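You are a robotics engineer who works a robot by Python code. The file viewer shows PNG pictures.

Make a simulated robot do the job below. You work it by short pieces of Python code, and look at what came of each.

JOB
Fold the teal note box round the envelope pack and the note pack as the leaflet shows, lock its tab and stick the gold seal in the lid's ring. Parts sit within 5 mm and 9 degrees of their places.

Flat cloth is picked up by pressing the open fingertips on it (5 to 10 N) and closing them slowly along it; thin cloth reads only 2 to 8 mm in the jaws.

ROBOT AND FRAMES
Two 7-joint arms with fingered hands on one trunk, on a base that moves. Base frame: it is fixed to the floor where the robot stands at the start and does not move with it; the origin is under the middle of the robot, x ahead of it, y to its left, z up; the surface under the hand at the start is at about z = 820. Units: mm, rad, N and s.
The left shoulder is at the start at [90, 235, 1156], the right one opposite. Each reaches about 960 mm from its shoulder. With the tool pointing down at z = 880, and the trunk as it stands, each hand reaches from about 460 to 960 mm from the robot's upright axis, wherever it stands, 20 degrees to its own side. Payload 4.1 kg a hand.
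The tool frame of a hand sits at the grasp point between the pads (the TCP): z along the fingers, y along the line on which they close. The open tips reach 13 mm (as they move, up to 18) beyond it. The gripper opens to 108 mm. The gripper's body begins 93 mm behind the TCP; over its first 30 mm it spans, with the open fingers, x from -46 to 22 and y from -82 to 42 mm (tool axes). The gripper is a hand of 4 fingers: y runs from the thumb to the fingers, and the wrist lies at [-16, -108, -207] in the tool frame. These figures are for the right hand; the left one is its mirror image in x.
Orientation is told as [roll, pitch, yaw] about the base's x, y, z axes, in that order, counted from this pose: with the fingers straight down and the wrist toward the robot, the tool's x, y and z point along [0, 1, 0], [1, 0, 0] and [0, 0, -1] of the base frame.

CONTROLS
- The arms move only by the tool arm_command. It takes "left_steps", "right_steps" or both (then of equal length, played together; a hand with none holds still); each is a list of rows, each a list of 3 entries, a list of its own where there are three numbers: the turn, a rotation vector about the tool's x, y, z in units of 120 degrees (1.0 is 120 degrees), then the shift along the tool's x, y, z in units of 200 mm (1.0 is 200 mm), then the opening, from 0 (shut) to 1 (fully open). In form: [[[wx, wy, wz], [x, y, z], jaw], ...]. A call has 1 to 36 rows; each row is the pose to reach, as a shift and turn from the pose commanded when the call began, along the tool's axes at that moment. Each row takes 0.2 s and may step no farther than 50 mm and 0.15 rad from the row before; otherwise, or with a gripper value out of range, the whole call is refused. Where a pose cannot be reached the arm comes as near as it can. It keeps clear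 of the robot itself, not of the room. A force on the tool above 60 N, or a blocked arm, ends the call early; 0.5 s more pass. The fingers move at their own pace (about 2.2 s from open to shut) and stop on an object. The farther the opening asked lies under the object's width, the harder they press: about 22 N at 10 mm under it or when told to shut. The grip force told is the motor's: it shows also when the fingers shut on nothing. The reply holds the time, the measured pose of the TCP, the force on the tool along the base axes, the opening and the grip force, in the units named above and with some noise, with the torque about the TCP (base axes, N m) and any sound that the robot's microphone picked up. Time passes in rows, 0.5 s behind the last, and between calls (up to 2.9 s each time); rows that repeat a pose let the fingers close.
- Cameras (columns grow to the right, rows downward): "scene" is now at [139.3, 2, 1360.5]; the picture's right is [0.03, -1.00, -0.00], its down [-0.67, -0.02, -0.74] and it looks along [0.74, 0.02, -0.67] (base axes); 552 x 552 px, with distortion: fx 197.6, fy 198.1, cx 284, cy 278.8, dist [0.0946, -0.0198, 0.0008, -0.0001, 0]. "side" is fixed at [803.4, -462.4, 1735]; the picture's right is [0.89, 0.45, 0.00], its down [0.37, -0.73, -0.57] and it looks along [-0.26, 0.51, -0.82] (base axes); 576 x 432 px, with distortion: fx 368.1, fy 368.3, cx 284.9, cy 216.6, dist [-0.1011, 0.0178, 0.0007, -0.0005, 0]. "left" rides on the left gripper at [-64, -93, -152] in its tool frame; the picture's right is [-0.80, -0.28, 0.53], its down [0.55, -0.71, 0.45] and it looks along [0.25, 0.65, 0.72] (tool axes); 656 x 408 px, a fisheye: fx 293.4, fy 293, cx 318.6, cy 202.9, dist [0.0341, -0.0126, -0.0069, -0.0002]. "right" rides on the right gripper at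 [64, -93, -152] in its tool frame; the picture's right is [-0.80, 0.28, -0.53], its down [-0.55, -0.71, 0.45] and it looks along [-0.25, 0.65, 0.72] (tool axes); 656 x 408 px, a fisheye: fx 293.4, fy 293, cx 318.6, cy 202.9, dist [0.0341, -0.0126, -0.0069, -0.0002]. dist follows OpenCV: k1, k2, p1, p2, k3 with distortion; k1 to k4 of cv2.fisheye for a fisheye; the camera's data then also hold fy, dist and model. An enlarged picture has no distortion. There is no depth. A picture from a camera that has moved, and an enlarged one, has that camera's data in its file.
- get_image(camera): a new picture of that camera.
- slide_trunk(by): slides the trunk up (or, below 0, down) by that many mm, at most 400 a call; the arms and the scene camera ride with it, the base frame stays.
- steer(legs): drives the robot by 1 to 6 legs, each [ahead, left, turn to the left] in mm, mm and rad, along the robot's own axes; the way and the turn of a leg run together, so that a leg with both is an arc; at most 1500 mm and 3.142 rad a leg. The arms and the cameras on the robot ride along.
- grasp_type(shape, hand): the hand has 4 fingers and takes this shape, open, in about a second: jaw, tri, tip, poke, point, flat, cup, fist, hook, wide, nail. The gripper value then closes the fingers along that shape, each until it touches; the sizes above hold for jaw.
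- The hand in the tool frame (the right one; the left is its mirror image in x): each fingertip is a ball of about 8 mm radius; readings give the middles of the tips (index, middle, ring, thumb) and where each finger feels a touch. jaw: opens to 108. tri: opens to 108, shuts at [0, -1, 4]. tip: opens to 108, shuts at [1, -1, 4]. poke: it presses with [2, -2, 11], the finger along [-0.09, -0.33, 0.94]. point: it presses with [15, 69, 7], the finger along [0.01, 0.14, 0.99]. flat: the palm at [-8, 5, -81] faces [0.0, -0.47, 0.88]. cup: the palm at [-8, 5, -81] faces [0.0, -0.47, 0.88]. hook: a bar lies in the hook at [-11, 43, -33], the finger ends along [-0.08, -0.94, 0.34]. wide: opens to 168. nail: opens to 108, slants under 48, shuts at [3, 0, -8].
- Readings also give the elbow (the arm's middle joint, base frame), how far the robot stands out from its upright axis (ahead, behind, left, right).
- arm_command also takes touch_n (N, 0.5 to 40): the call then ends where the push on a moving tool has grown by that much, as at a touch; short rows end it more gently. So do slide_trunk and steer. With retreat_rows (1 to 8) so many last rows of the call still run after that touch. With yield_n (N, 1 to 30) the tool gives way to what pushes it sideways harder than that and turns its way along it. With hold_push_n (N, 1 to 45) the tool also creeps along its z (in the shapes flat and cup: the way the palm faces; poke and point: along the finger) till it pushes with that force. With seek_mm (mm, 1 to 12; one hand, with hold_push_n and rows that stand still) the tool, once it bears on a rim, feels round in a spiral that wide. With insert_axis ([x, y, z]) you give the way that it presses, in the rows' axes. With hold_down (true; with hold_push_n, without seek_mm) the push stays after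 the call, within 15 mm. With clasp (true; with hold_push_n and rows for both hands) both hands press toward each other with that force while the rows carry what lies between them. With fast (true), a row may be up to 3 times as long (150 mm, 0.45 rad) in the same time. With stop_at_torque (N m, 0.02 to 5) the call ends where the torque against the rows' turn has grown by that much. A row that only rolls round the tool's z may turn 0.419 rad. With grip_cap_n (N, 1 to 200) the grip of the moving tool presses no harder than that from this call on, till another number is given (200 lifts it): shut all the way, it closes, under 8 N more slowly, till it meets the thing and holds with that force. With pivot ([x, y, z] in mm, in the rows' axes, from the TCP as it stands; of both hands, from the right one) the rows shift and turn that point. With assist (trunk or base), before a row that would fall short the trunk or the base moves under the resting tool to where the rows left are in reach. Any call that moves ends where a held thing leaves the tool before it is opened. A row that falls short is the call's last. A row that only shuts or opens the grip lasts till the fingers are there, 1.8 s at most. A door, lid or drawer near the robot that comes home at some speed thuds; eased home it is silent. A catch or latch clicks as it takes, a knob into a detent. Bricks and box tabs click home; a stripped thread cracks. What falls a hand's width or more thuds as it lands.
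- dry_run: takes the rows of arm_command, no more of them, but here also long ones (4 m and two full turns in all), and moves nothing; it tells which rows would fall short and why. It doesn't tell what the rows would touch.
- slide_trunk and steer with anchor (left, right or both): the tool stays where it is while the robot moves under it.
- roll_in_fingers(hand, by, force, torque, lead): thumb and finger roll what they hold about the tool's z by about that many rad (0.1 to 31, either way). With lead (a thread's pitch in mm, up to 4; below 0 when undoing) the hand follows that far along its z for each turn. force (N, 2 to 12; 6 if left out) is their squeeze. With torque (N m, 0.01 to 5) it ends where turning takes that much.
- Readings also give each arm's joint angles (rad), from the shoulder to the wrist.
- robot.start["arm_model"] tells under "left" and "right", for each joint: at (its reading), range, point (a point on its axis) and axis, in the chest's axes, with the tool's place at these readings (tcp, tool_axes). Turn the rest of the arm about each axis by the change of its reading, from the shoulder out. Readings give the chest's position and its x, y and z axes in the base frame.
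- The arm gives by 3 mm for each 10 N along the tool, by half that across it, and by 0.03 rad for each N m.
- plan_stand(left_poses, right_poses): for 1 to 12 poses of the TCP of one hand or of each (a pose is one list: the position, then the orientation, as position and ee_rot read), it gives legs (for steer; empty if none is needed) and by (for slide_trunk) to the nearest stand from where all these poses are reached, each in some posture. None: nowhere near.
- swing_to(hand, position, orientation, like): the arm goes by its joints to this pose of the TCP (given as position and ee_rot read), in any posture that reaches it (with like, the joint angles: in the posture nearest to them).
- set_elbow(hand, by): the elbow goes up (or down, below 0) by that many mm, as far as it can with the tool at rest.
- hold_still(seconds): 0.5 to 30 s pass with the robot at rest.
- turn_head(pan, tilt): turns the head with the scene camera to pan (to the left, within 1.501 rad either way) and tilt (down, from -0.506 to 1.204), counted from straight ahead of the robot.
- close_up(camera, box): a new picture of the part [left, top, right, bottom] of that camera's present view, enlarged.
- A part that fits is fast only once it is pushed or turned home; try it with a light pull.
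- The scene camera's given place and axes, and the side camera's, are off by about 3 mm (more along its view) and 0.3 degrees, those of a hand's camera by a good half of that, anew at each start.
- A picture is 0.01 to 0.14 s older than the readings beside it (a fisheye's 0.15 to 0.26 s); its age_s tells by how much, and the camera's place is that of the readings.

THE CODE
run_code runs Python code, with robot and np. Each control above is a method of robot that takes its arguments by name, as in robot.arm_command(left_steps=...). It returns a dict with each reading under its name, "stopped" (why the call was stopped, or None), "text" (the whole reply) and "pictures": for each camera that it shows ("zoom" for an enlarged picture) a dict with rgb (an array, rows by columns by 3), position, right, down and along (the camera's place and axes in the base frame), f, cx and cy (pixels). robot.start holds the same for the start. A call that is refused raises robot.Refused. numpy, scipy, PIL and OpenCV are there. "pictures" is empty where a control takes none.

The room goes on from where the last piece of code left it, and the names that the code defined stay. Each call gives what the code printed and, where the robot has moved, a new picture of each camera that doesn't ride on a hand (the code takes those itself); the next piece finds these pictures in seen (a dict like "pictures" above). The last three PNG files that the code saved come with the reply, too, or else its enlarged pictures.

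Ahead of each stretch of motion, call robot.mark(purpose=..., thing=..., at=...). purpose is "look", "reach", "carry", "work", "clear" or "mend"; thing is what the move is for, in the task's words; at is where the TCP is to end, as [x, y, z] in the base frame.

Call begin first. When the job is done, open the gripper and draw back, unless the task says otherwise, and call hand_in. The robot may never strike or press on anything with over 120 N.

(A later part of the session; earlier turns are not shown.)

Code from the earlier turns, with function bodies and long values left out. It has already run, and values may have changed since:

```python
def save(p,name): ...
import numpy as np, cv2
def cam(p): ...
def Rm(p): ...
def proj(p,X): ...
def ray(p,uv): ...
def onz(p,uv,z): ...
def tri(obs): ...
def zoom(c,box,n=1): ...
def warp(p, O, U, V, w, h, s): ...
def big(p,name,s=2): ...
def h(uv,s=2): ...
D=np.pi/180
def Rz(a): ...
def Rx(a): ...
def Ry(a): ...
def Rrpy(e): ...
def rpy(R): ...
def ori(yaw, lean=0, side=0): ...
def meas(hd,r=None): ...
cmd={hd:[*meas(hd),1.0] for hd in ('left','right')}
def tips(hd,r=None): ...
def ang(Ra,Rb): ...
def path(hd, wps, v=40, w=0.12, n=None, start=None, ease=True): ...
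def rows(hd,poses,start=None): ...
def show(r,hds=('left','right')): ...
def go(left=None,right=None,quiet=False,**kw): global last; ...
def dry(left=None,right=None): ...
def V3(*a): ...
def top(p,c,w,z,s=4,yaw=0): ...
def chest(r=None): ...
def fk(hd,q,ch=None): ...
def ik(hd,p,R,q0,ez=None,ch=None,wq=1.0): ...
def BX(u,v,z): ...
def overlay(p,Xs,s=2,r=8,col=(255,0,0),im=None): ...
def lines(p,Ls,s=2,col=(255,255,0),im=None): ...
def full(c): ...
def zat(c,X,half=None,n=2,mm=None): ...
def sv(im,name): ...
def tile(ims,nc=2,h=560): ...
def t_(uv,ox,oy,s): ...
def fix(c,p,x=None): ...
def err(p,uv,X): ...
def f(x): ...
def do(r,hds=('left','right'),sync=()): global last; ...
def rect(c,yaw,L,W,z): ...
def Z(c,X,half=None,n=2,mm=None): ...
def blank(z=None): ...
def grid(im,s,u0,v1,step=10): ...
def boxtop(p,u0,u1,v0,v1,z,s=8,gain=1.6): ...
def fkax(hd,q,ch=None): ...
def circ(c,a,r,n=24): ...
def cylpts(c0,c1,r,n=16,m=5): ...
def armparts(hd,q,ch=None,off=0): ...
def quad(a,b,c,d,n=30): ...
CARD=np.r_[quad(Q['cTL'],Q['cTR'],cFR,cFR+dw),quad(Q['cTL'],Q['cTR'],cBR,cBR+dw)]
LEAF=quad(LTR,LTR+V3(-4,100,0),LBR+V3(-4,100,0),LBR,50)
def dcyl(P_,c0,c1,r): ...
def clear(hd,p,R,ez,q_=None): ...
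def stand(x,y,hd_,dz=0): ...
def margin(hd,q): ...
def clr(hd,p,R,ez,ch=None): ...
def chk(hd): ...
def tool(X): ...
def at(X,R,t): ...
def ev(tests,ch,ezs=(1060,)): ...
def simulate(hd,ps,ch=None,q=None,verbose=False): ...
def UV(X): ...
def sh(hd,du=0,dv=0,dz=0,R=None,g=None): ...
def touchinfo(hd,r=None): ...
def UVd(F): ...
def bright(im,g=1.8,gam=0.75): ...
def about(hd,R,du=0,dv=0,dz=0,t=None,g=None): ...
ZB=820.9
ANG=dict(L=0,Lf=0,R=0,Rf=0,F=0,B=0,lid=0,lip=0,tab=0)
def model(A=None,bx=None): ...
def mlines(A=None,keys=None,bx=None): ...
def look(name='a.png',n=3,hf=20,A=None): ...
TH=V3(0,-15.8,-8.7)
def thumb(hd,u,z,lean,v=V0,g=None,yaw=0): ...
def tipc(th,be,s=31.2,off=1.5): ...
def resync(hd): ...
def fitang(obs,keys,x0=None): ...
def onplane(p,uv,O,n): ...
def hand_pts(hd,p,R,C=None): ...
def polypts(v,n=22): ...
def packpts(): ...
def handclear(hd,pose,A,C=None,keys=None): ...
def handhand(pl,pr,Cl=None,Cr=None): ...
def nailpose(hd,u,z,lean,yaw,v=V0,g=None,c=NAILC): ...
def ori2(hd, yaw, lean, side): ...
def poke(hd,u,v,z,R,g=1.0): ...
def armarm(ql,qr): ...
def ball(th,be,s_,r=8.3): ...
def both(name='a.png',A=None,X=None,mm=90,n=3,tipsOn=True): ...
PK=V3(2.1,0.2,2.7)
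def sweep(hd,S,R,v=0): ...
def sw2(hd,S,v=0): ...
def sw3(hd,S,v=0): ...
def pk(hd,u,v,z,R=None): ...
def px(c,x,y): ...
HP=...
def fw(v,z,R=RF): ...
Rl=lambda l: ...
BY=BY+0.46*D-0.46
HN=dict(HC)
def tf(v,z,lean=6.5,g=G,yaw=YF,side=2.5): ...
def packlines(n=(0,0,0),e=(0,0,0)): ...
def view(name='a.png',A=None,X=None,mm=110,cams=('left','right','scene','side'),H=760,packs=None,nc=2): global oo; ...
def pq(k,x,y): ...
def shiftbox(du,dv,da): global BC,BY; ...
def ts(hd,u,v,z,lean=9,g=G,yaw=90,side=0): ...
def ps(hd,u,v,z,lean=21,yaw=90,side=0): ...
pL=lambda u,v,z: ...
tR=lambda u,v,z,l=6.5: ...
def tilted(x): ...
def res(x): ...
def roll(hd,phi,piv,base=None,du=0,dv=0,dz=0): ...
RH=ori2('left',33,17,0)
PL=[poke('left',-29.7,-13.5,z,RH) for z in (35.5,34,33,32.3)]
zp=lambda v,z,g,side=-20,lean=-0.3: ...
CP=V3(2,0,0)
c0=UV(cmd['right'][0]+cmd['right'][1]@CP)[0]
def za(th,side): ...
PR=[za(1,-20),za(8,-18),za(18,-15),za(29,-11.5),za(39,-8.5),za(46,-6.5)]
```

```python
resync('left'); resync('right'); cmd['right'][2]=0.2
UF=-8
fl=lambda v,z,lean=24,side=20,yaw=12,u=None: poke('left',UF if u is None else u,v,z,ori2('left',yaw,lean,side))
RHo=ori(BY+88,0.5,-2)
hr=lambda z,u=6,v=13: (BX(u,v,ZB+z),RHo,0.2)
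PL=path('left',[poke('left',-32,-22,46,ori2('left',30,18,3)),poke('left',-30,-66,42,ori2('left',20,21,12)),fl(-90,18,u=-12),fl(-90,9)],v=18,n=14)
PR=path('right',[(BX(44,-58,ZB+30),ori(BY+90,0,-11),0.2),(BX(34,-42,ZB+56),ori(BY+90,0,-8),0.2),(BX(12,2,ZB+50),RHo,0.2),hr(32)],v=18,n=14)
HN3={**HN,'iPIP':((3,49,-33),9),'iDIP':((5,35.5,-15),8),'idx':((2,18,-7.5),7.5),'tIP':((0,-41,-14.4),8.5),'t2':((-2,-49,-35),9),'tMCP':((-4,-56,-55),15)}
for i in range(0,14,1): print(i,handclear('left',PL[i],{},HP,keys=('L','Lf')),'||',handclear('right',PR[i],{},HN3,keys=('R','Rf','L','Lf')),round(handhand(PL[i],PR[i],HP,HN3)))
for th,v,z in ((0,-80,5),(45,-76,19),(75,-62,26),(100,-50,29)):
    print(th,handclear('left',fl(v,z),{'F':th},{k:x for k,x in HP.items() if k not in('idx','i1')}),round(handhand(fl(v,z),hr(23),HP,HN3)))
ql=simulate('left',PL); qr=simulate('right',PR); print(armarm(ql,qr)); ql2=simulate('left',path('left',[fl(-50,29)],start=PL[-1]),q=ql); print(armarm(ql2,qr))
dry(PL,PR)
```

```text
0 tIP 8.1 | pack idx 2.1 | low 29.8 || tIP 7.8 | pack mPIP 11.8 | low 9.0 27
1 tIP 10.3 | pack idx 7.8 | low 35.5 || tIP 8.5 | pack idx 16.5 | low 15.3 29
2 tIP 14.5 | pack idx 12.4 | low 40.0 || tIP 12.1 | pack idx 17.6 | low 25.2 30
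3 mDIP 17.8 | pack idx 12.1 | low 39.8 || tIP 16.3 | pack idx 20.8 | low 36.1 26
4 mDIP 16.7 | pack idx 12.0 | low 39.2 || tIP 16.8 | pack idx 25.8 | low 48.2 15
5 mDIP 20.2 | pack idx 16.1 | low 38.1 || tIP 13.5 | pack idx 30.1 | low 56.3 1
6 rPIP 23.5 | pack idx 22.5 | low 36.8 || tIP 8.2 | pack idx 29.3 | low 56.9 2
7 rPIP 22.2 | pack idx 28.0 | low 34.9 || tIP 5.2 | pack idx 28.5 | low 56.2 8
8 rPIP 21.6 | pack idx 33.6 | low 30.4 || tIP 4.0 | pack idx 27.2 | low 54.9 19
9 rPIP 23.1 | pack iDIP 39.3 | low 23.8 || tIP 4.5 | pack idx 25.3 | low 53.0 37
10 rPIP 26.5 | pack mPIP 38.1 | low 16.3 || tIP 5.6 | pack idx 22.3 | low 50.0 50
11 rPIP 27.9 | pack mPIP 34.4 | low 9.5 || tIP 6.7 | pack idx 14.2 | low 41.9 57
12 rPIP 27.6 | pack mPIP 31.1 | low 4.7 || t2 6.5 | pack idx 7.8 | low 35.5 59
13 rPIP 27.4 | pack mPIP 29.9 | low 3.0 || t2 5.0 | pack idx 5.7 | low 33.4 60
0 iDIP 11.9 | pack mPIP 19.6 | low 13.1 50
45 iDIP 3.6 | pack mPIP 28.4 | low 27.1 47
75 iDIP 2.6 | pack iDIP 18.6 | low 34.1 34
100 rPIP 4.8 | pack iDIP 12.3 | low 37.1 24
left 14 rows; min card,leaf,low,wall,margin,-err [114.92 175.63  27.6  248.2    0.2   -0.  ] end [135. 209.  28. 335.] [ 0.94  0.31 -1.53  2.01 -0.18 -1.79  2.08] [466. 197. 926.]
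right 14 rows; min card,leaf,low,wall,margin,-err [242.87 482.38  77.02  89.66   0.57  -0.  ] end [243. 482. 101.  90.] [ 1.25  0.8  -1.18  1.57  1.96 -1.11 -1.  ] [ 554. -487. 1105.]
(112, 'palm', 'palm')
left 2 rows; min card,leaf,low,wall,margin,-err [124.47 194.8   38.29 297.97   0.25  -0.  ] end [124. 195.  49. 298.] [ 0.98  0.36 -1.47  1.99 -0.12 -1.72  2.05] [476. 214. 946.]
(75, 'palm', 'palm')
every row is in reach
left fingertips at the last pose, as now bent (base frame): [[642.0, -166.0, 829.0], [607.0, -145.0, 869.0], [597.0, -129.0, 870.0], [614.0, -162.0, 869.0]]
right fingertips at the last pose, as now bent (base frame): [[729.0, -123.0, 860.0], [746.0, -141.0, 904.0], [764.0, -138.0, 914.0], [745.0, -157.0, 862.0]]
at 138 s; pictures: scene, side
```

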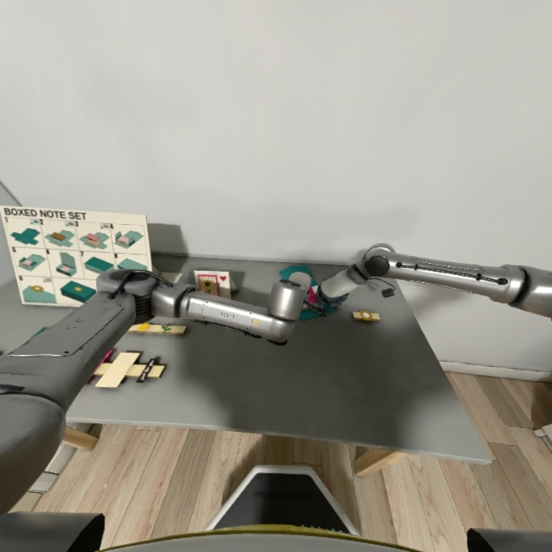

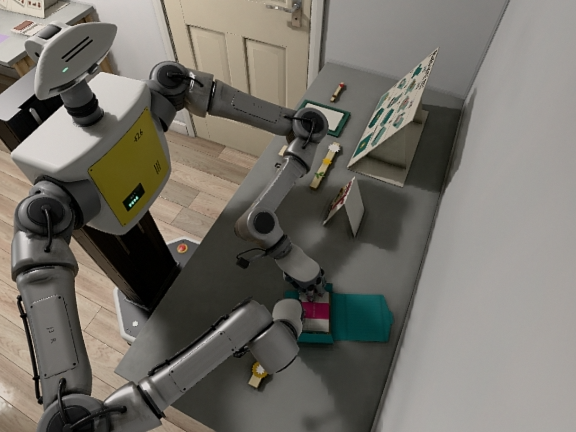

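```python
for yaw,lean,side in ((4,26,14),(10,26,14),(14,27,16),(20,27,14),(-8,25,-8)):
    print(yaw,lean,side,end=' '); simulate('left',path('left',[fl(-90,5,lean,side,yaw)]))
fl=lambda v,z,lean=26.5,side=14,yaw=9,u=None: poke('left',UF if u is None else u,v,z,ori2('left',yaw,lean,side))
PL=path('left',[poke('left',-36,-24,46,ori2('left',30,18,2)),poke('left',-42,-68,42,ori2('left',22,21,7)),fl(-92,22,u=-24,yaw=13,side=12),fl(-90,9)],v=18,n=15)
PR=path('right',[(BX(52,-62,ZB+26),ori(BY+90,0,-13),0.2),(BX(52,-56,ZB+60),ori(BY+90,0,-11),0.2),(BX(40,-20,ZB+66),ori(BY+89,0,-6),0.2),(BX(10,10,ZB+50),RHo,0.2),hr(32)],v=18,n=15)
for i in range(0,15,1): print(i,handclear('left',PL[i],{},HP,keys=('L','Lf')),'||',handclear('right',PR[i],{},HN3,keys=('R','Rf','L','Lf')),round(handhand(PL[i],PR[i],HP,HN3)))
ql=simulate('left',PL); qr=simulate('right',PR); print(armarm(ql,qr))
```

```text
4 26 14 left 7 rows; min card,leaf,low,wall,margin,-err [114.82 176.61  22.03 253.49   0.02  -0.  ] end [135. 243.  22. 336.] [ 0.95  0.19 -1.53  1.91 -0.17 -1.99  2.06] [467. 152. 919.]
10 26 14 left 6 rows; min card,leaf,low,wall,margin,-err [115.11 176.53  27.19 255.35   0.11  -0.  ] end [133. 226.  27. 336.] [ 0.96  0.25 -1.55  1.96 -0.17 -1.89  2.03] [471. 173. 927.]
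14 27 16 left 6 rows; min card,leaf,low,wall,margin,-err [115.28 176.1   23.12 255.24   0.2   -0.  ] end [135. 213.  23. 338.] [ 0.94  0.29 -1.55  1.98 -0.22 -1.81  2.03] [467. 190. 924.]
20 27 14 left 5 rows; min card,leaf,low,wall,margin,-err [115.78 175.93  28.63 258.15   0.29  -0.  ] end [134. 200.  29. 336.] [ 0.96  0.34 -1.56  2.01 -0.22 -1.71  1.97] [469. 207. 933.]
-8 25 -8 left 8 rows; min card,leaf,low,wall,margin,-err [113.84 178.07  64.36 251.9    0.02  -0.02] end [198. 369.  64. 312.] [ 1.63  0.03 -1.88  1.81  0.95 -1.99  2.57] [ 535.   29. 1136.]
0 tIP 7.7 | pack idx 1.8 | low 29.5 || tIP 8.5 | pack mPIP 11.8 | low 8.5 28
1 tIP 8.8 | pack idx 6.7 | low 34.4 || tIP 11.5 | pack mPIP 17.2 | low 13.8 34
2 tIP 12.8 | pack idx 12.1 | low 39.8 || rDIP 12.4 | pack idx 21.1 | low 23.1 40
3 mDIP 16.2 | pack idx 12.2 | low 39.9 || rDIP 21.5 | pack idx 25.0 | low 36.7 39
4 mDIP 15.0 | pack idx 12.1 | low 39.3 || mDIP 30.1 | pack idx 33.7 | low 52.5 32
5 mDIP 18.9 | pack idx 16.3 | low 38.4 || idx 32.9 | pack idx 39.0 | low 61.2 27
6 iDIP 25.5 | pack idx 23.0 | low 37.1 || tIP 28.2 | pack idx 38.1 | low 64.5 24
7 mPIP 25.5 | pack idx 28.9 | low 35.4 || tIP 23.7 | pack idx 38.8 | low 66.5 31
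8 mPIP 26.4 | pack idx 34.7 | low 31.2 || tIP 20.1 | pack idx 39.2 | low 66.9 36
9 mPIP 29.4 | pack idx 41.0 | low 25.1 || tIP 13.7 | pack idx 36.6 | low 64.3 45
10 rPIP 33.8 | pack iDIP 45.5 | low 18.5 || tIP 8.4 | pack idx 31.4 | low 59.0 57
11 rPIP 35.4 | pack mPIP 43.5 | low 12.5 || tIP 7.1 | pack idx 24.5 | low 52.2 64
12 rPIP 34.9 | pack mPIP 39.5 | low 7.3 || tIP 7.3 | pack idx 15.7 | low 43.4 65
13 rPIP 34.5 | pack mPIP 36.5 | low 4.1 || t2 7.0 | pack idx 8.3 | low 35.9 64
14 rPIP 34.4 | pack mPIP 35.4 | low 3.0 || t2 5.0 | pack idx 5.7 | low 33.4 64
left 15 rows; min card,leaf,low,wall,margin,-err [114.97 175.99  31.37 248.39   0.09  -0.  ] end [131. 229.  31. 337.] [ 0.98  0.24 -1.56  1.96 -0.16 -1.92  2.05] [475. 169. 931.]
right 15 rows; min card,leaf,low,wall,margin,-err [242.87 482.38  76.53  89.66   0.56  -0.  ] end [243. 482. 101.  90.] [ 1.25  0.8  -1.18  1.57  1.96 -1.11 -1.01] [ 554. -487. 1106.]
(116, 'palm', 'palm')
at 138 s; pictures: none, as the robot has not moved
```

```python
fl=lambda v,z,lean=25,side=11,yaw=24,u=None: poke('left',UF if u is None else u,v,z,ori2('left',yaw,lean,side))
PL=path('left',[poke('left',-36,-24,46,ori2('left',32,18,2)),poke('left',-42,-68,42,ori2('left',28,21,6)),fl(-92,22,u=-24,yaw=25,side=10),fl(-90,9)],v=18,n=15)
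PL+=[fl(-89.6,7),fl(-89.3,5.6),fl(-89,5.0),fl(-89,5.0)]; PR2=PR+[hr(29.5),hr(27),hr(24.5),hr(22.5)]
print(min(handhand(a,b,HP,HN3) for a,b in zip(PL,PR2)),[round(handhand(fl(v,z),hr(24),HP,HN3)) for v,z in ((-76,19),(-62,26),(-50,29))]); simulate('left',PL)
robot.mark(purpose='mend',thing='front wall',at=PL[-1][0].round().tolist())
r=go(left=PL+PL[-1:]*2,right=PR2+PR2[-1:]*2,grip_cap_n=200); touchinfo('left'); touchinfo('right')
view(A={'F':0},X=[BX(0,-50,830),BX(-10,-75,826),BX(0,-50,830),BX(0,-30,830)],mm=[70,40,80,100],H=800,packs=())
```

```text
23.561259275500973 [45, 33, 23]
left 19 rows; min card,leaf,low,wall,margin,-err [115.02 174.5   37.98 248.25   0.32  -0.  ] end [130. 194.  38. 328.] [ 1.    0.37 -1.57  2.04 -0.15 -1.66  1.91] [478. 216. 949.]
t 142.4 stopped: None
left p [637.2, -164.0, 828.3] rpy [-12.3 -24.8   4.4] F [0.2, 0.4, 2.7] open 0.0 grip 0.1 elb [478.0, 216.9, 949.6]
   tips [[-2.5, -0.2, 3.3], [9.7, -4.8, -51.2], [26.5, -8.2, -60.3], [-6.5, -4.2, -43.8]] err [ 0.5 -0.2  0.5] 0.43 q [0.997, 0.368, -1.571, 2.044, -0.157, -1.662, 1.909]
right p [737.8, -138.5, 846.6] rpy [ -2.   -0.6 111.4] F [-1.1, -0.3, 8.0] open 22.1 grip 0.1 elb [550.5, -489.4, 1102.9]
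   tips [[1.8, 18.2, -8.1], [-9.0, -3.0, -50.9], [-27.2, -7.4, -59.8], [-0.5, -18.9, -9.0]] err [ 0.7 -0.1  3.2] 0.2 q [1.239, 0.799, -1.178, 1.578, 1.955, -1.108, -1.0]
  > left_mean force: [-0.44, -0.24, 3.36]
  > left_touch: [[1.2, 1.0, 9.9], -, -, -]
  > right_mean force: [-0.19, -0.17, 8.28]
  > right_touch: [[6.8, 14.6, -0.3], -, -, [4.8, -14.9, -1.4]]
  > left joints allow a turn about the tool's z of: [4.189, -0.873]
  > right joints allow a turn about the tool's z of: [3.491, -2.443]
left tips uv [[-7.2, -89.0, 825.8], [-20.6, -109.0, 866.6]] touch [[1.2, 1.0, 9.9], None, None, None] F(u,v,z) [ 0.04 -0.5   3.36]
right tips uv [[-11.9, 12.2, 854.8], [25.3, 13.1, 855.4]] touch [[6.8, 14.6, -0.3], None, None, [4.8, -14.9, -1.4]] F(u,v,z) [ 0.08 -0.24  8.28]
at 142 s; pictures: scene, side, a.png
```

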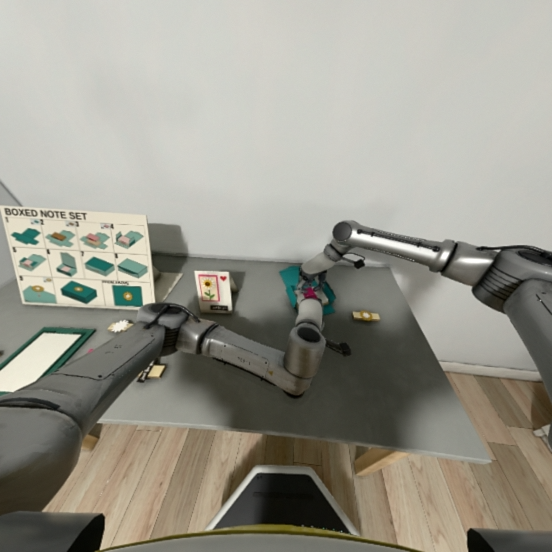

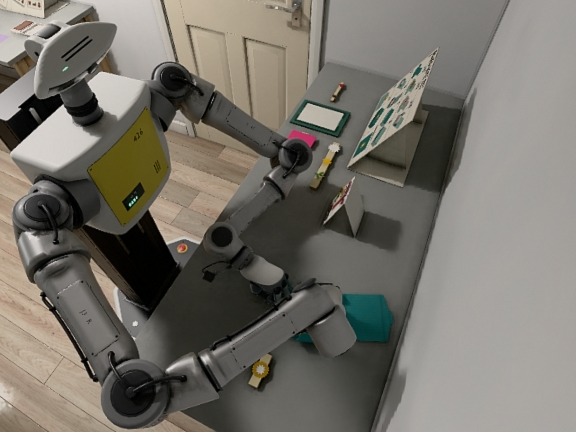

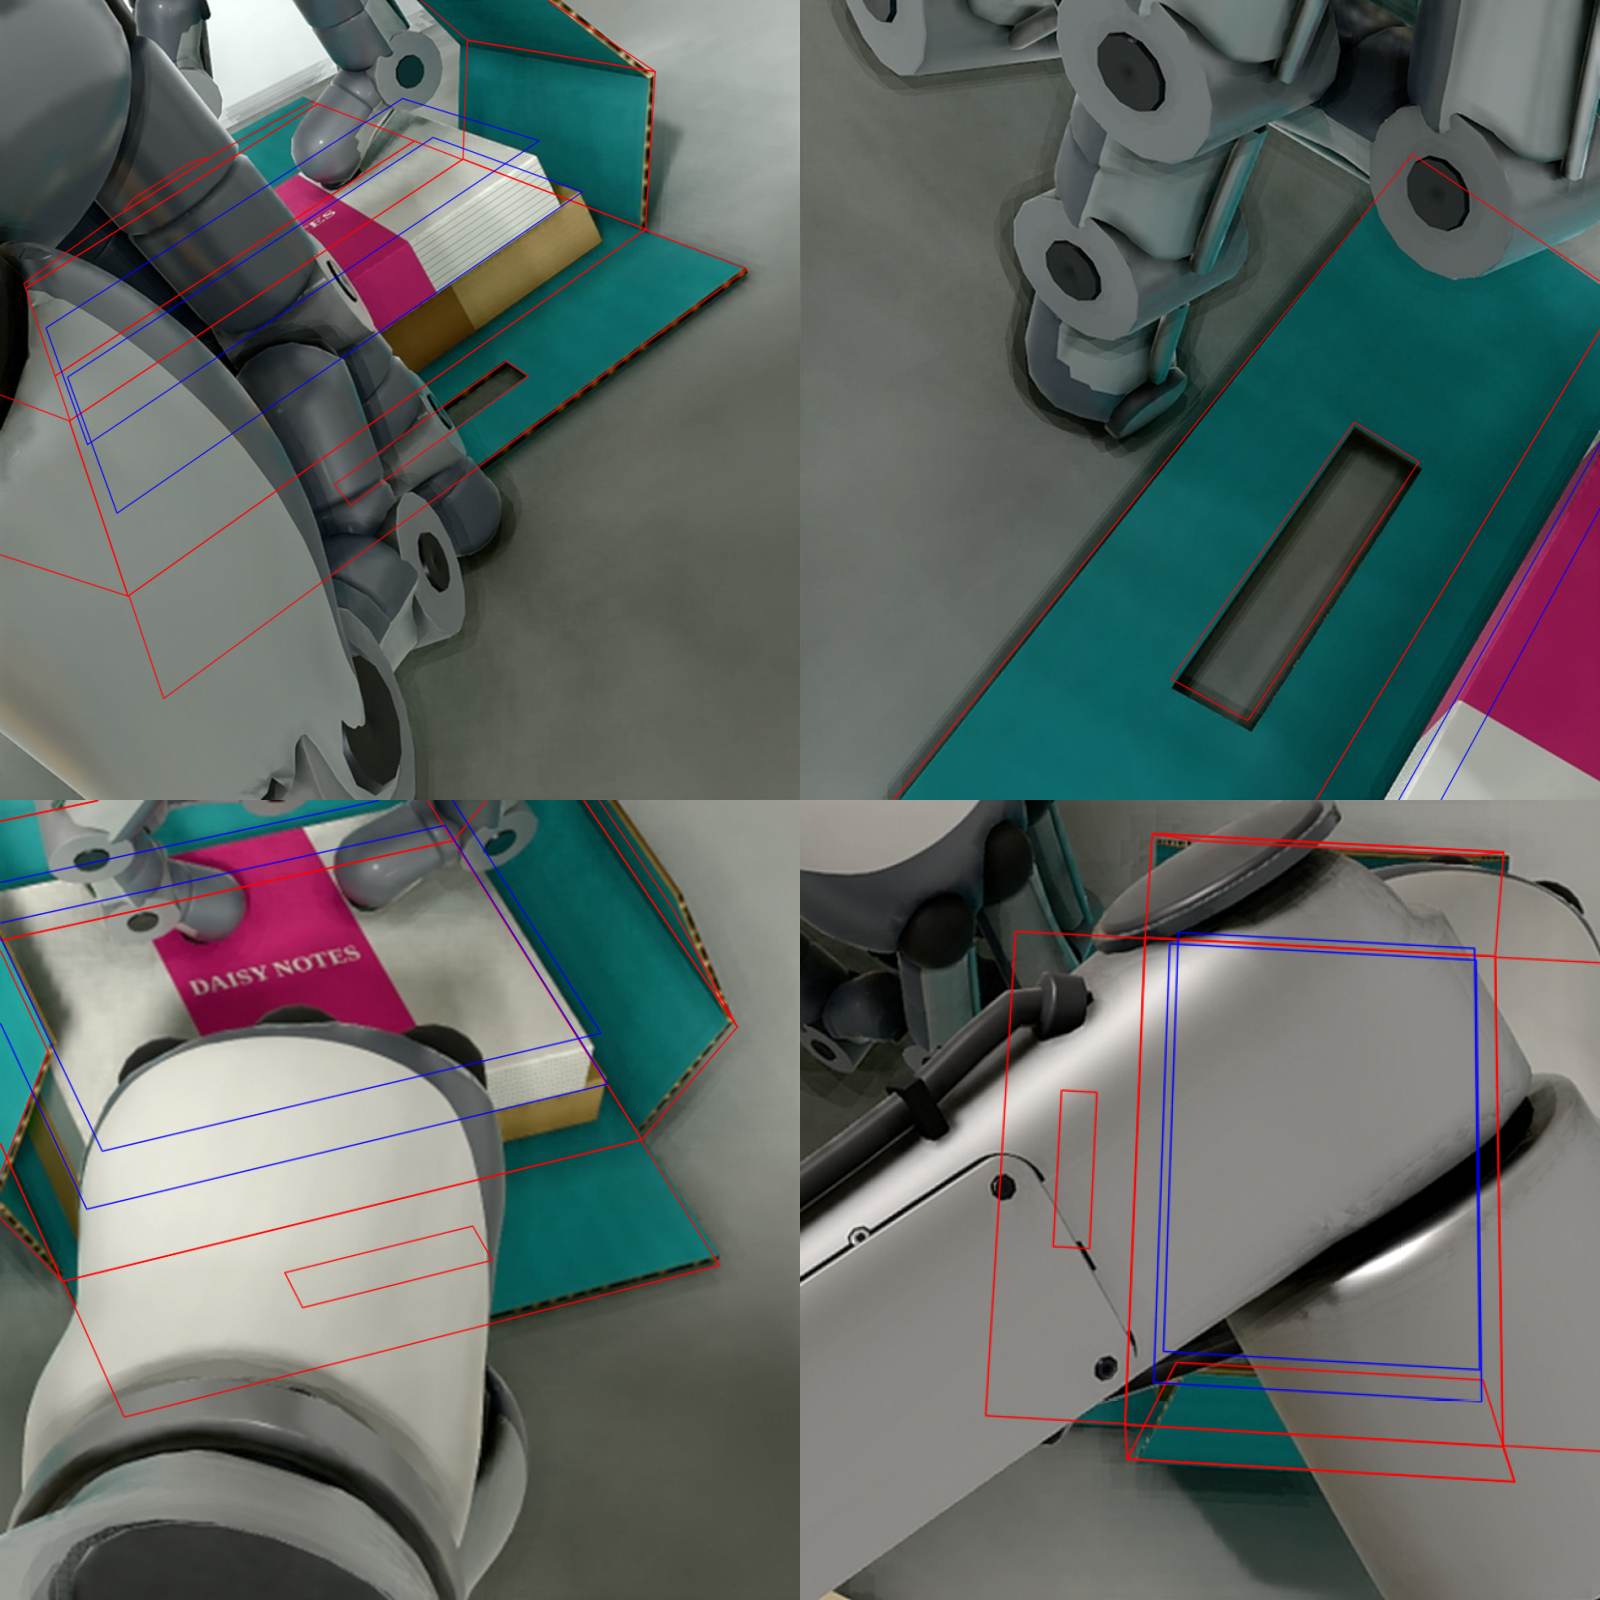

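```python
PL=[fl(-88,5.2),fl(-86.5,5.2),fl(-84.5,5.3,25.5),fl(-82.5,5.4,26),fl(-80.8,5.4,26.5),fl(-79.8,5.4,27)]; PR=[hr(20.5),hr(18.8),hr(18)]
robot.mark(purpose='work',thing='front wall',at=PL[-1][0].round().tolist())
r=go(left=PL+PL[-1:]*2,right=PR); touchinfo('left'); touchinfo('right')
view(A={'F':0},X=[BX(20,-50,830),BX(-10,-75,826)],cams=('left','right'),mm=[60,32],H=800,packs=())
```

```text
t 144.5 stopped: None
left p [643.6, -162.4, 829.0] rpy [-12.3 -26.5   5.1] F [-4.5, -1.8, 4.6] open 0.0 grip 0.1 elb [476.0, 217.6, 945.4]
   tips [[-3.0, -1.8, 1.7], [9.7, -4.8, -51.2], [26.5, -8.2, -60.3], [-6.5, -4.2, -43.8]] err [-1.5 -2.2  0.8] 0.06 q [0.993, 0.37, -1.574, 2.019, -0.188, -1.653, 1.918]
right p [738.0, -138.3, 847.0] rpy [ -2.1  -0.8 111.4] F [-0.2, -0.9, 17.3] open 20.1 grip 0.0 elb [553.6, -487.2, 1100.8]
   tips [[1.8, 18.2, -8.1], [-9.0, -3.0, -50.9], [-27.2, -7.4, -59.8], [-0.5, -18.9, -9.0]] err [0.9 0.1 8.1] 0.34 q [1.237, 0.796, -1.176, 1.569, 1.955, -1.11, -1.007]
  > left_mean force: [-3.7, -1.25, 3.53]
  > left_touch: [[2.3, 0.4, 8.3], -, -, -]
  > right_mean force: [-0.54, -1.41, 17.05]
  > right_touch: [[4.9, 15.8, -0.4], -, -, [4.0, -15.1, 0.1]]
  > left joints allow a turn about the tool's z of: [4.189, -0.873]
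  > right joints allow a turn about the tool's z of: [3.491, -2.269]
left tips uv [[-6.6, -84.4, 827.3], [-19.7, -103.6, 866.7]] touch [[2.3, 0.4, 8.3], None, None, None] F(u,v,z) [-0.33 -3.89  3.53]
right tips uv [[-11.9, 12.4, 855.3], [25.2, 13.3, 855.7]] touch [[4.9, 15.8, -0.4], None, None, [4.0, -15.1, 0.1]] F(u,v,z) [ 1.08 -1.06 17.05]
at 144 s; pictures: scene, side, a.png
```

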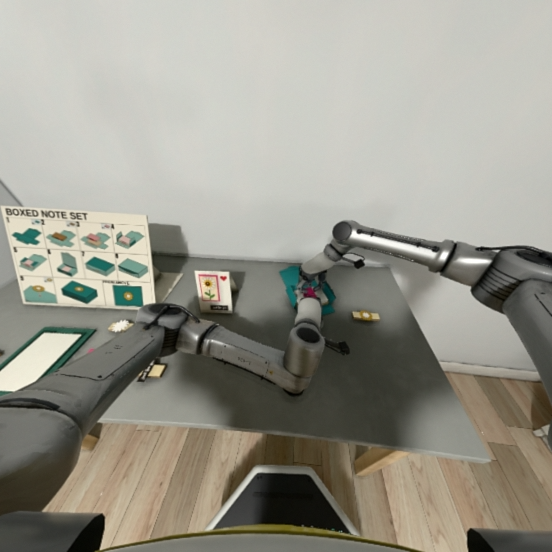

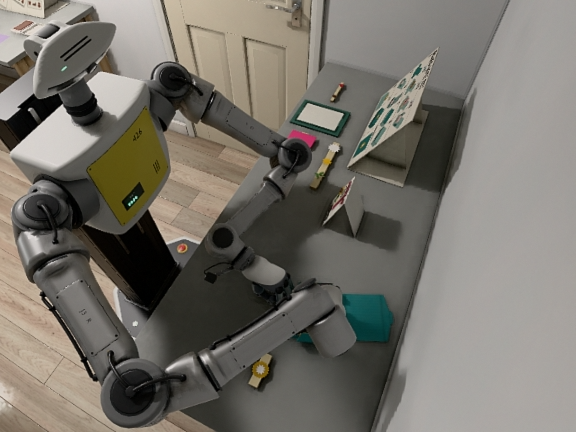

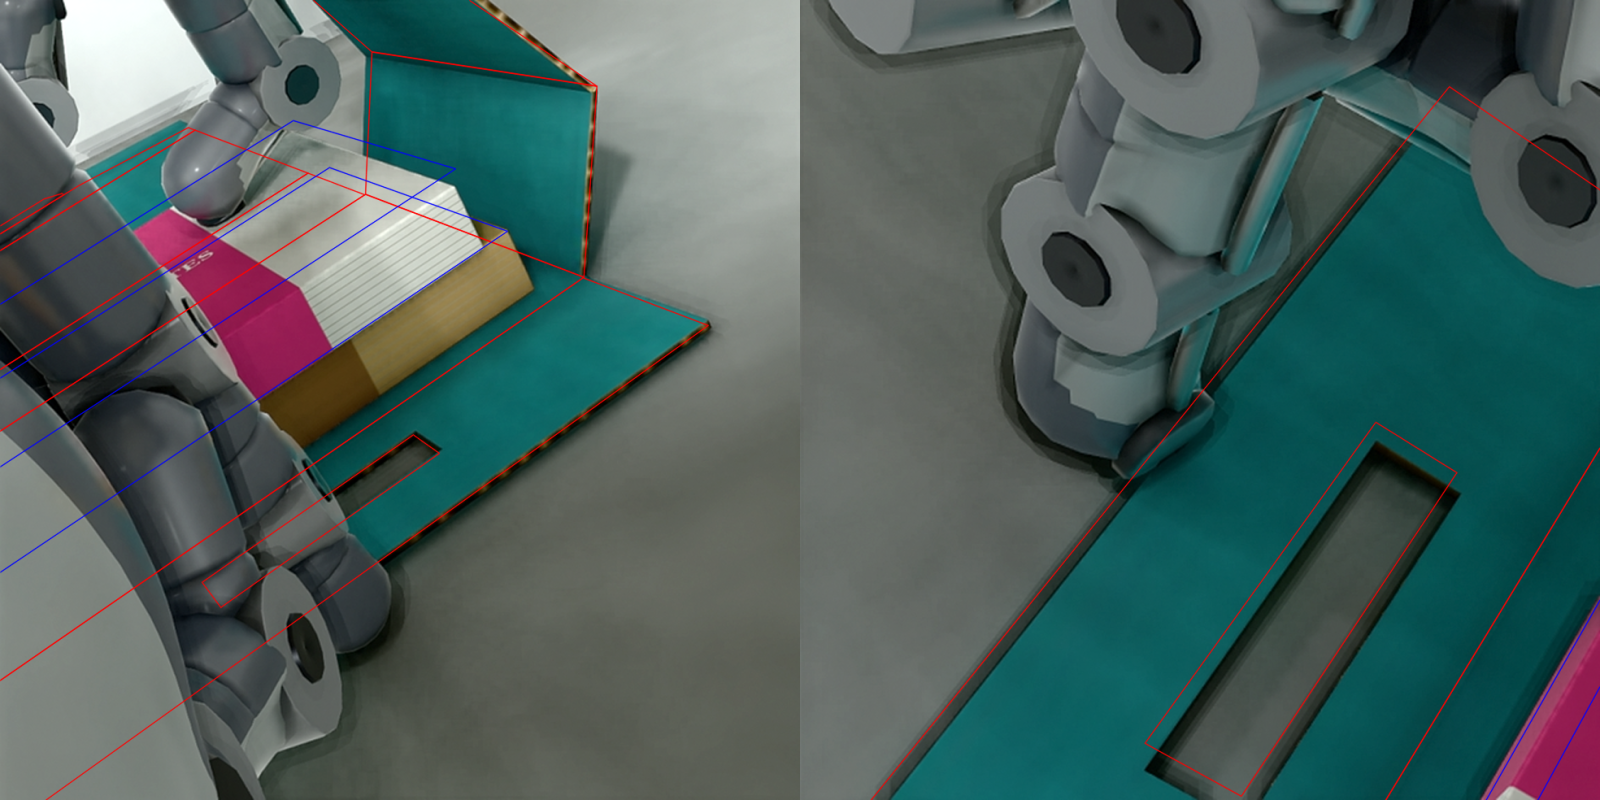

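```python
PL=[fl(-78,5.5,27.5),fl(-76.6,5.7,28),fl(-76,7.5,28),fl(-75.6,10.5,28),fl(-75,14,28),fl(-73.8,17.5,27.5)]; PR=[hr(16.8),hr(16.2)]
robot.mark(purpose='work',thing='front wall',at=PL[-1][0].round().tolist())
r=go(left=PL,right=PR); touchinfo('left'); touchinfo('right')
view(A={'F':45},X=[BX(20,-55,835),BX(-10,-65,835)],cams=('left','right'),mm=[60,50],H=800,packs=())
```

```text
t 146.2 stopped: None
left p [647.7, -160.6, 840.6] rpy [-12.8 -27.    5.2] F [-9.6, -2.6, 1.6] open 0.0 grip 0.1 elb [479.2, 220.2, 955.2]
   tips [[-3.2, -3.4, 1.5], [9.7, -4.8, -51.2], [26.5, -8.2, -60.3], [-6.5, -4.2, -43.8]] err [-2.9 -2.8  0.3] 0.42 q [1.009, 0.38, -1.564, 2.035, -0.18, -1.658, 1.915]
right p [738.1, -138.5, 847.2] rpy [ -2.1  -0.9 111.5] F [1.4, -0.3, 18.0] open 21.0 grip 0.0 elb [553.6, -487.2, 1100.8]
   tips [[1.8, 18.2, -8.1], [-9.0, -3.0, -50.9], [-27.2, -7.4, -59.8], [-0.5, -18.9, -9.0]] err [ 1.  -0.1 10.1] 0.38 q [1.236, 0.794, -1.175, 1.566, 1.955, -1.11, -1.009]
  > left_touch: [[2.7, -0.5, 9.4], -, -, -]
  > right_touch: [[6.1, 15.0, 0.5], -, -, [5.3, -14.9, 1.0]]
  > left joints allow a turn about the tool's z of: [4.189, -0.873]
  > right joints allow a turn about the tool's z of: [3.491, -2.269]
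left tips uv [[-7.0, -81.5, 838.4], [-20.1, -99.4, 878.0]] touch [[2.7, -0.5, 9.4], None, None, None] F(u,v,z) [-1.45 -9.84  1.6 ]
right tips uv [[-11.7, 12.4, 855.5], [25.5, 13.4, 855.9]] touch [[6.1, 15.0, 0.5], None, None, [5.3, -14.9, 1.0]] F(u,v,z) [ 0.83  1.16 18.  ]
at 146 s; pictures: scene, side, a.png
```

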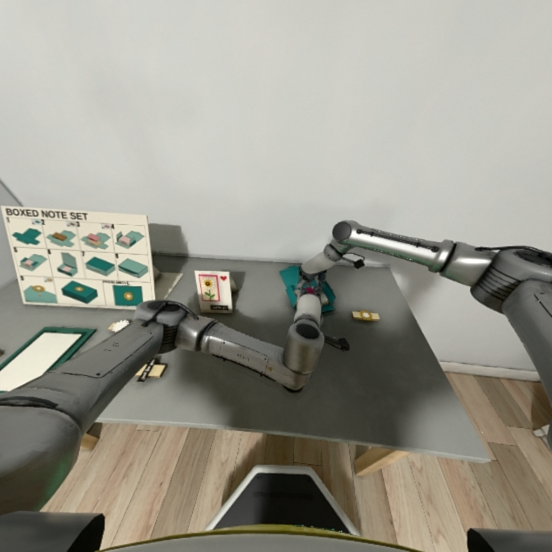

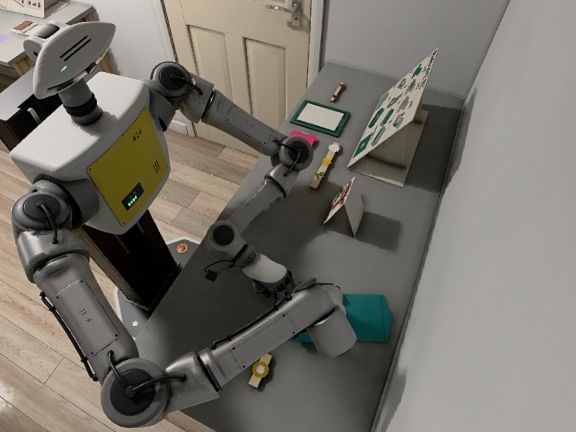

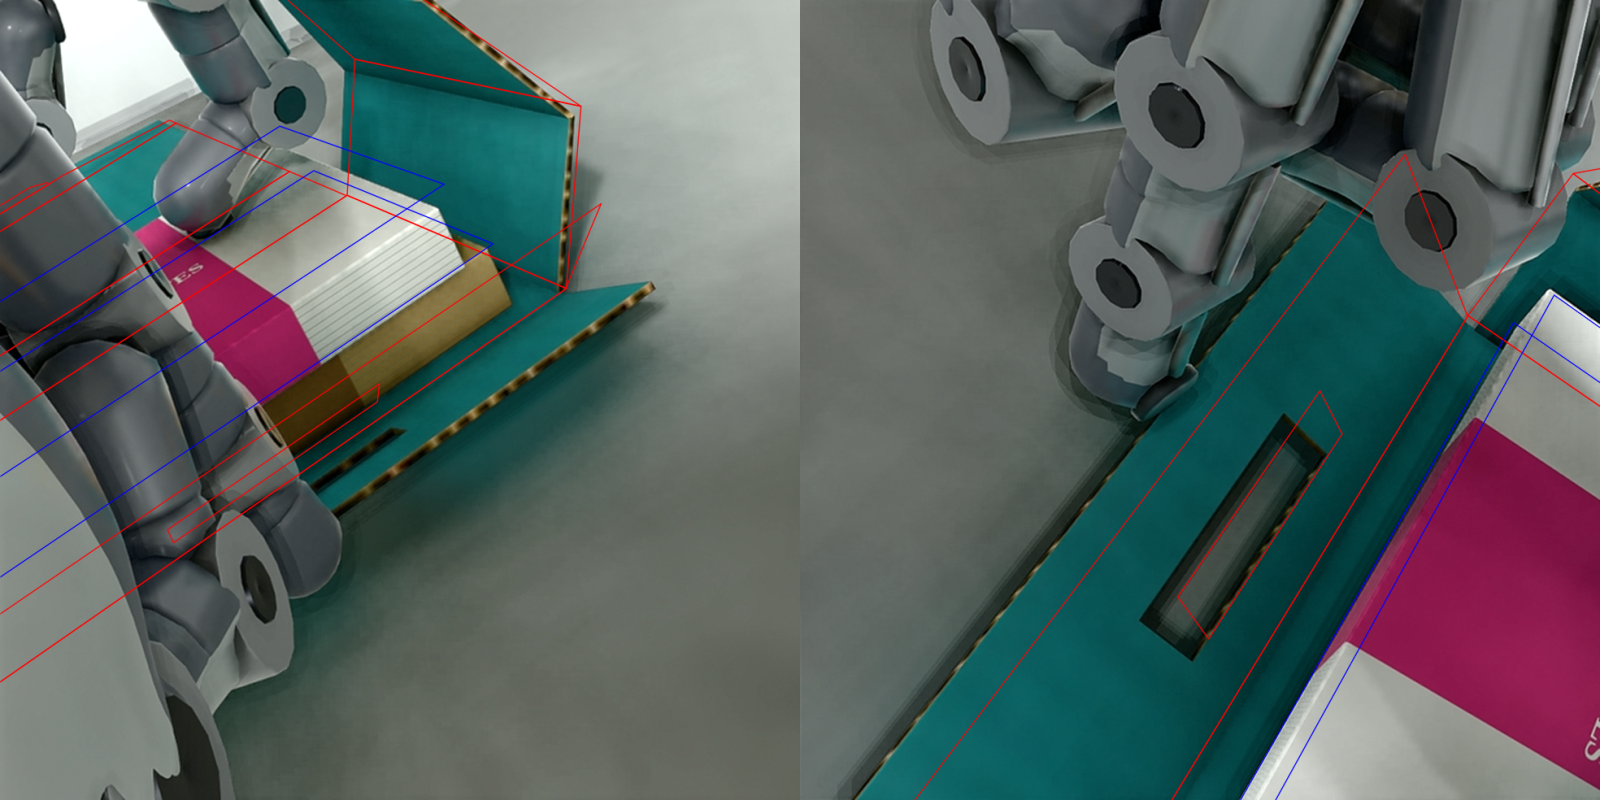

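```python
PL=[fl(-73.8,21.5,27.5),fl(-72.3,25,27),fl(-69.5,27.5,26.5),fl(-65,28.5,26),fl(-60,29,25.5),fl(-55,29,25),fl(-51.5,29,25),fl(-49.3,29,25)]
robot.mark(purpose='work',thing='front wall',at=PL[-1][0].round().tolist())
r=go(left=PL+PL[-1:]*2); touchinfo('left'); touchinfo('right')
view(A={'F':96},X=[BX(20,-45,838),BX(-10,-50,838),BX(20,-30,838)],cams=('left','right','scene'),mm=[65,55,80],H=620,packs=(),nc=3)
```

```text
t 148.9 stopped: None
left p [674.0, -148.8, 852.2] rpy [-12.1 -24.9   4.8] F [-1.5, -0.4, 1.0] open 0.0 grip 0.1 elb [486.7, 231.5, 968.3]
   tips [[-1.9, 1.6, 4.7], [9.7, -4.8, -51.2], [26.5, -8.2, -60.3], [-6.5, -4.2, -43.8]] err [ 0.9 -0.8  0.4] 0.41 q [1.042, 0.422, -1.508, 2.028, -0.086, -1.597, 1.883]
  > left_mean force: [-1.57, -1.18, 1.02]
  > left_touch: [[3.0, 9.3, 3.8], -, -, -]
  > right_mean force: [0.79, -2.72, 20.32]
  > right_touch: [[5.1, 16.2, 0.2], -, -, [5.2, -15.6, 0.1]]
  > left joints allow a turn about the tool's z of: [3.665, -0.873]
left tips uv [[-6.0, -46.9, 849.1], [-19.6, -69.3, 890.5]] touch [[3.0, 9.3, 3.8], None, None, None] F(u,v,z) [ 0.46 -1.91  1.02]
right tips uv [[-11.8, 12.8, 854.9], [27.1, 13.0, 856.6]] touch [[5.1, 16.2, 0.2], None, None, [5.2, -15.6, 0.1]] F(u,v,z) [ 2.81 -0.36 20.32]
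at 149 s; pictures: scene, side, a.png
```

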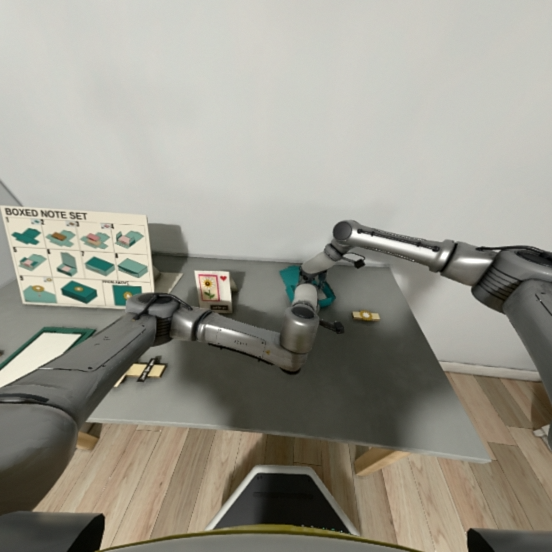

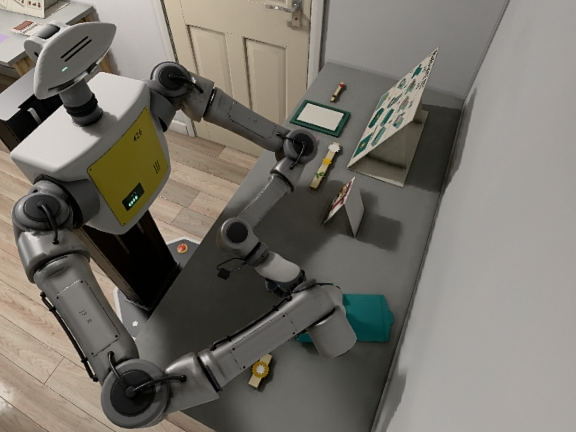

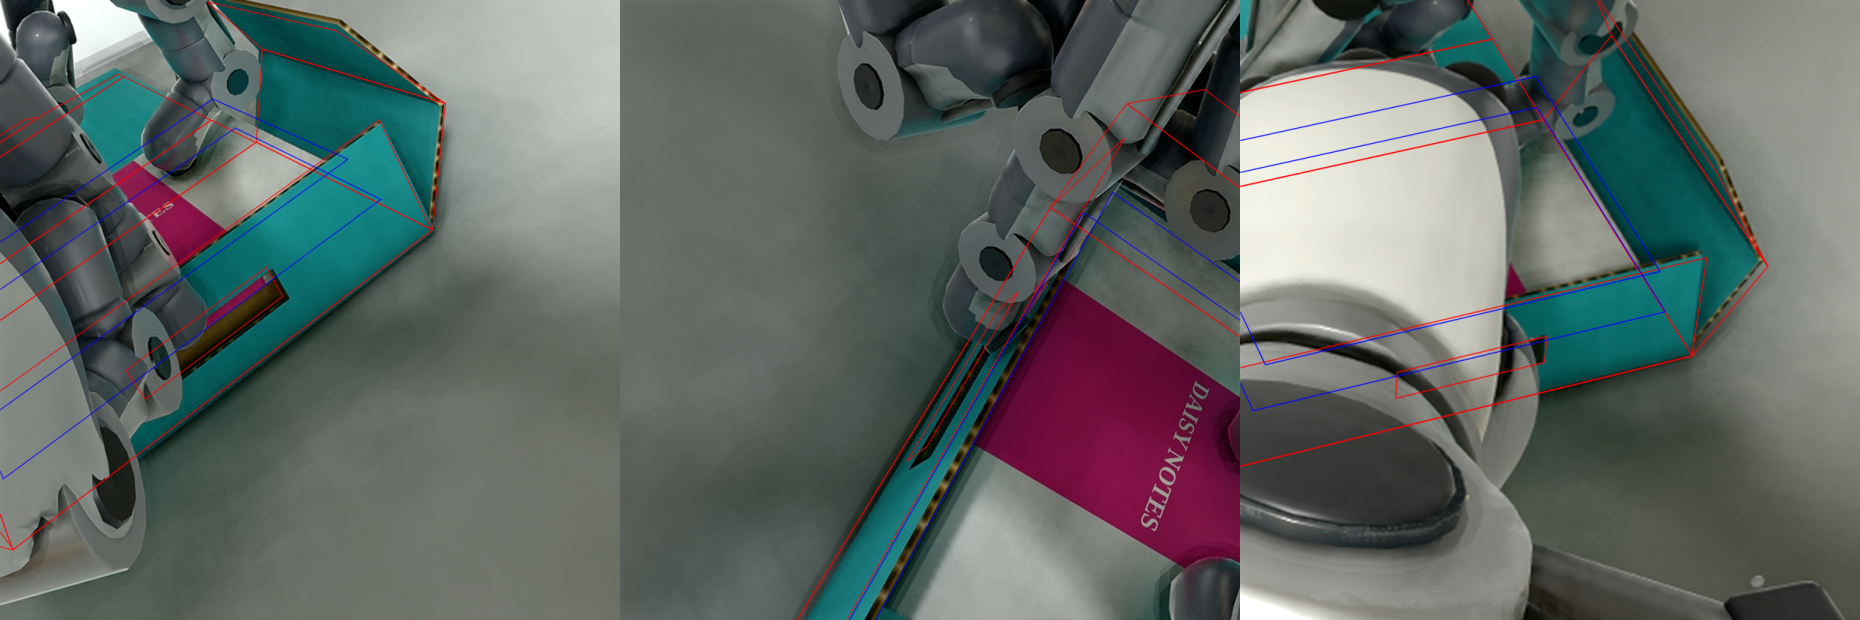

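```python
ANG['F']=52
import io,contextlib
def simq(hd,ps,q=None):
    f=io.StringIO()
    with contextlib.redirect_stdout(f): qq=simulate(hd,ps,q=q)
    return qq,f.getvalue().strip()
for yaw,lean,side in ((45,25,15),(45,22,8),(35,22,18),(55,24,5),(60,25,0),(40,18,15),(50,28,0),(70,26,-12),(85,26,-25)):
    R=ori2('left',yaw,lean,side); q=poke('left',-69,166,5.5,R)
    fd=UVd(R@V3(0.09,-0.33,0.94)); nb=UVd(R@V3(0,0.94,0.33))
    cs=[UVd(R@V3(sx*3.5,3.8,9.2-(0.3 if sx>0 else -0.3))) for sx in (-1,1)]
    qq,t=simq('left',path('left',[(BX(-120,20,ZB+70),R,1),q]))
    print((yaw,lean,side),'slope',round(np.degrees(np.arctan2(fd[0],-fd[2])),1),'corners',np.round(cs,1).tolist(),t[t.find('['):][:110])
```

```text
(45, 25, 15) slope 11.0 corners [[9.0, 1.6, -5.9], [3.9, 6.3, -7.2]] [-29.94 125.42  35.31  93.24   0.32  -0.  ] end [-30. 125.  35.  93.] [ 1.05  0.75 -1.4   1.53  0.08 -0.41  1.
(45, 22, 8) slope 4.0 corners [[8.2, 1.8, -6.8], [3.1, 6.6, -7.2]] [-14.37 130.99  51.55  92.04   0.31  -0.  ] end [-14. 131.  52.  92.] [ 1.12  0.75 -1.46  1.56  0.19 -0.51  1.
(35, 22, 18) slope 12.2 corners [[8.7, 2.6, -5.9], [2.9, 6.3, -7.6]] [-10.2  128.74  42.04  98.9    0.31  -0.  ] end [-10. 129.  42.  99.] [ 1.04  0.73 -1.37  1.58  0.13 -0.6   1.
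(55, 24, 5) slope 3.4 corners [[8.4, 0.8, -6.8], [4.1, 6.4, -6.9]] [-27.15 128.34  46.53  86.73   0.32  -0.  ] end [-26. 128.  47.  87.] [ 1.14  0.77 -1.51  1.51  0.15 -0.31  1.
(60, 25, 0) slope 2.3 corners [[8.2, 0.7, -7.0], [4.5, 6.6, -6.5]] [-27.17 123.46  44.88  87.54   0.32  -0.  ] end [-27. 123.  45.  88.] [ 1.15  0.77 -1.53  1.48  0.09 -0.24  1.
(40, 18, 15) slope 6.9 corners [[8.4, 1.5, -6.7], [3.0, 5.8, -8.0]] [-13.41 131.82  60.32  85.87   0.31  -0.  ] end [-13. 132.  60.  86.] [ 1.12  0.74 -1.43  1.57  0.34 -0.54  1.
(50, 28, 0) slope 3.5 corners [[8.2, 2.3, -6.6], [3.5, 7.5, -6.1]] [-24.14 127.08  34.05 102.27   0.32  -0.  ] end [-24. 127.  34. 102.] [ 1.09  0.75 -1.47  1.54 -0.09 -0.47  1.
(70, 26, -12) slope 0.6 corners [[7.8, 0.7, -7.4], [5.2, 7.0, -5.5]] [-34.05 113.15  41.56  92.88   0.33  -0.  ] end [-34. 113.  42.  93.] [ 1.15  0.77 -1.54  1.44 -0.09 -0.13  1.
(85, 26, -25) slope 4.7 corners [[7.6, 0.4, -7.7], [6.8, 6.5, -4.3]] [-35.09  93.24  35.09  98.93   0.35  -0.  ] end [-35.  93.  35.  99.] [ 1.09  0.76 -1.44  1.33 -0.33  0.12  1.
at 149 s; pictures: none, as the robot has not moved
```

```python
print(PK,TH,CARD.shape,LEAF.shape); print({k:(np.round(v[0]).tolist(),v[1]) for k,v in list(HP.items())[:60]})
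view('a.png',A={'F':98},mm=150,X=BX(0,50,835))
```

```text
[2.1 0.2 2.7] [  0.  -15.8  -8.7] (1800, 3) (2500, 3)
{'idx': ([2.0, 0.0, 3.0], 7.3), 'i1': ([3, 4, -5], 7), 'iDIP': ([4.0, 8.0, -11.0], 8.5), 'i2': ([5, 14, -24], 7.5), 'iPIP': ([6.0, 19.0, -37.0], 10), 'i3': ([8, 25, -60], 10), 'iMCP': ([9, 30, -86], 12), 'mDIP': ([-10.0, 5.0, -30.0], 8.5), 'mPIP': ([-12, 34, -36], 10), 'mtip': ([-10.0, -4.0, -50.0], 8.3), 'rPIP': ([-32, 28, -44], 10), 'rDIP': ([-29, 3, -42], 9), 'rMCP': ([-36, 28, -88], 13), 'tIP': ([2, -23, -28], 10), 't2': ([-1, -38, -42], 9), 'tMCP': ([-4, -54, -55], 15), 't3': ([-6, -60, -80], 20), 'palm': ([-14, -20, -105], 38), 'cam': ([64, -93, -152], 24)}
at 149 s; pictures: a.png
```

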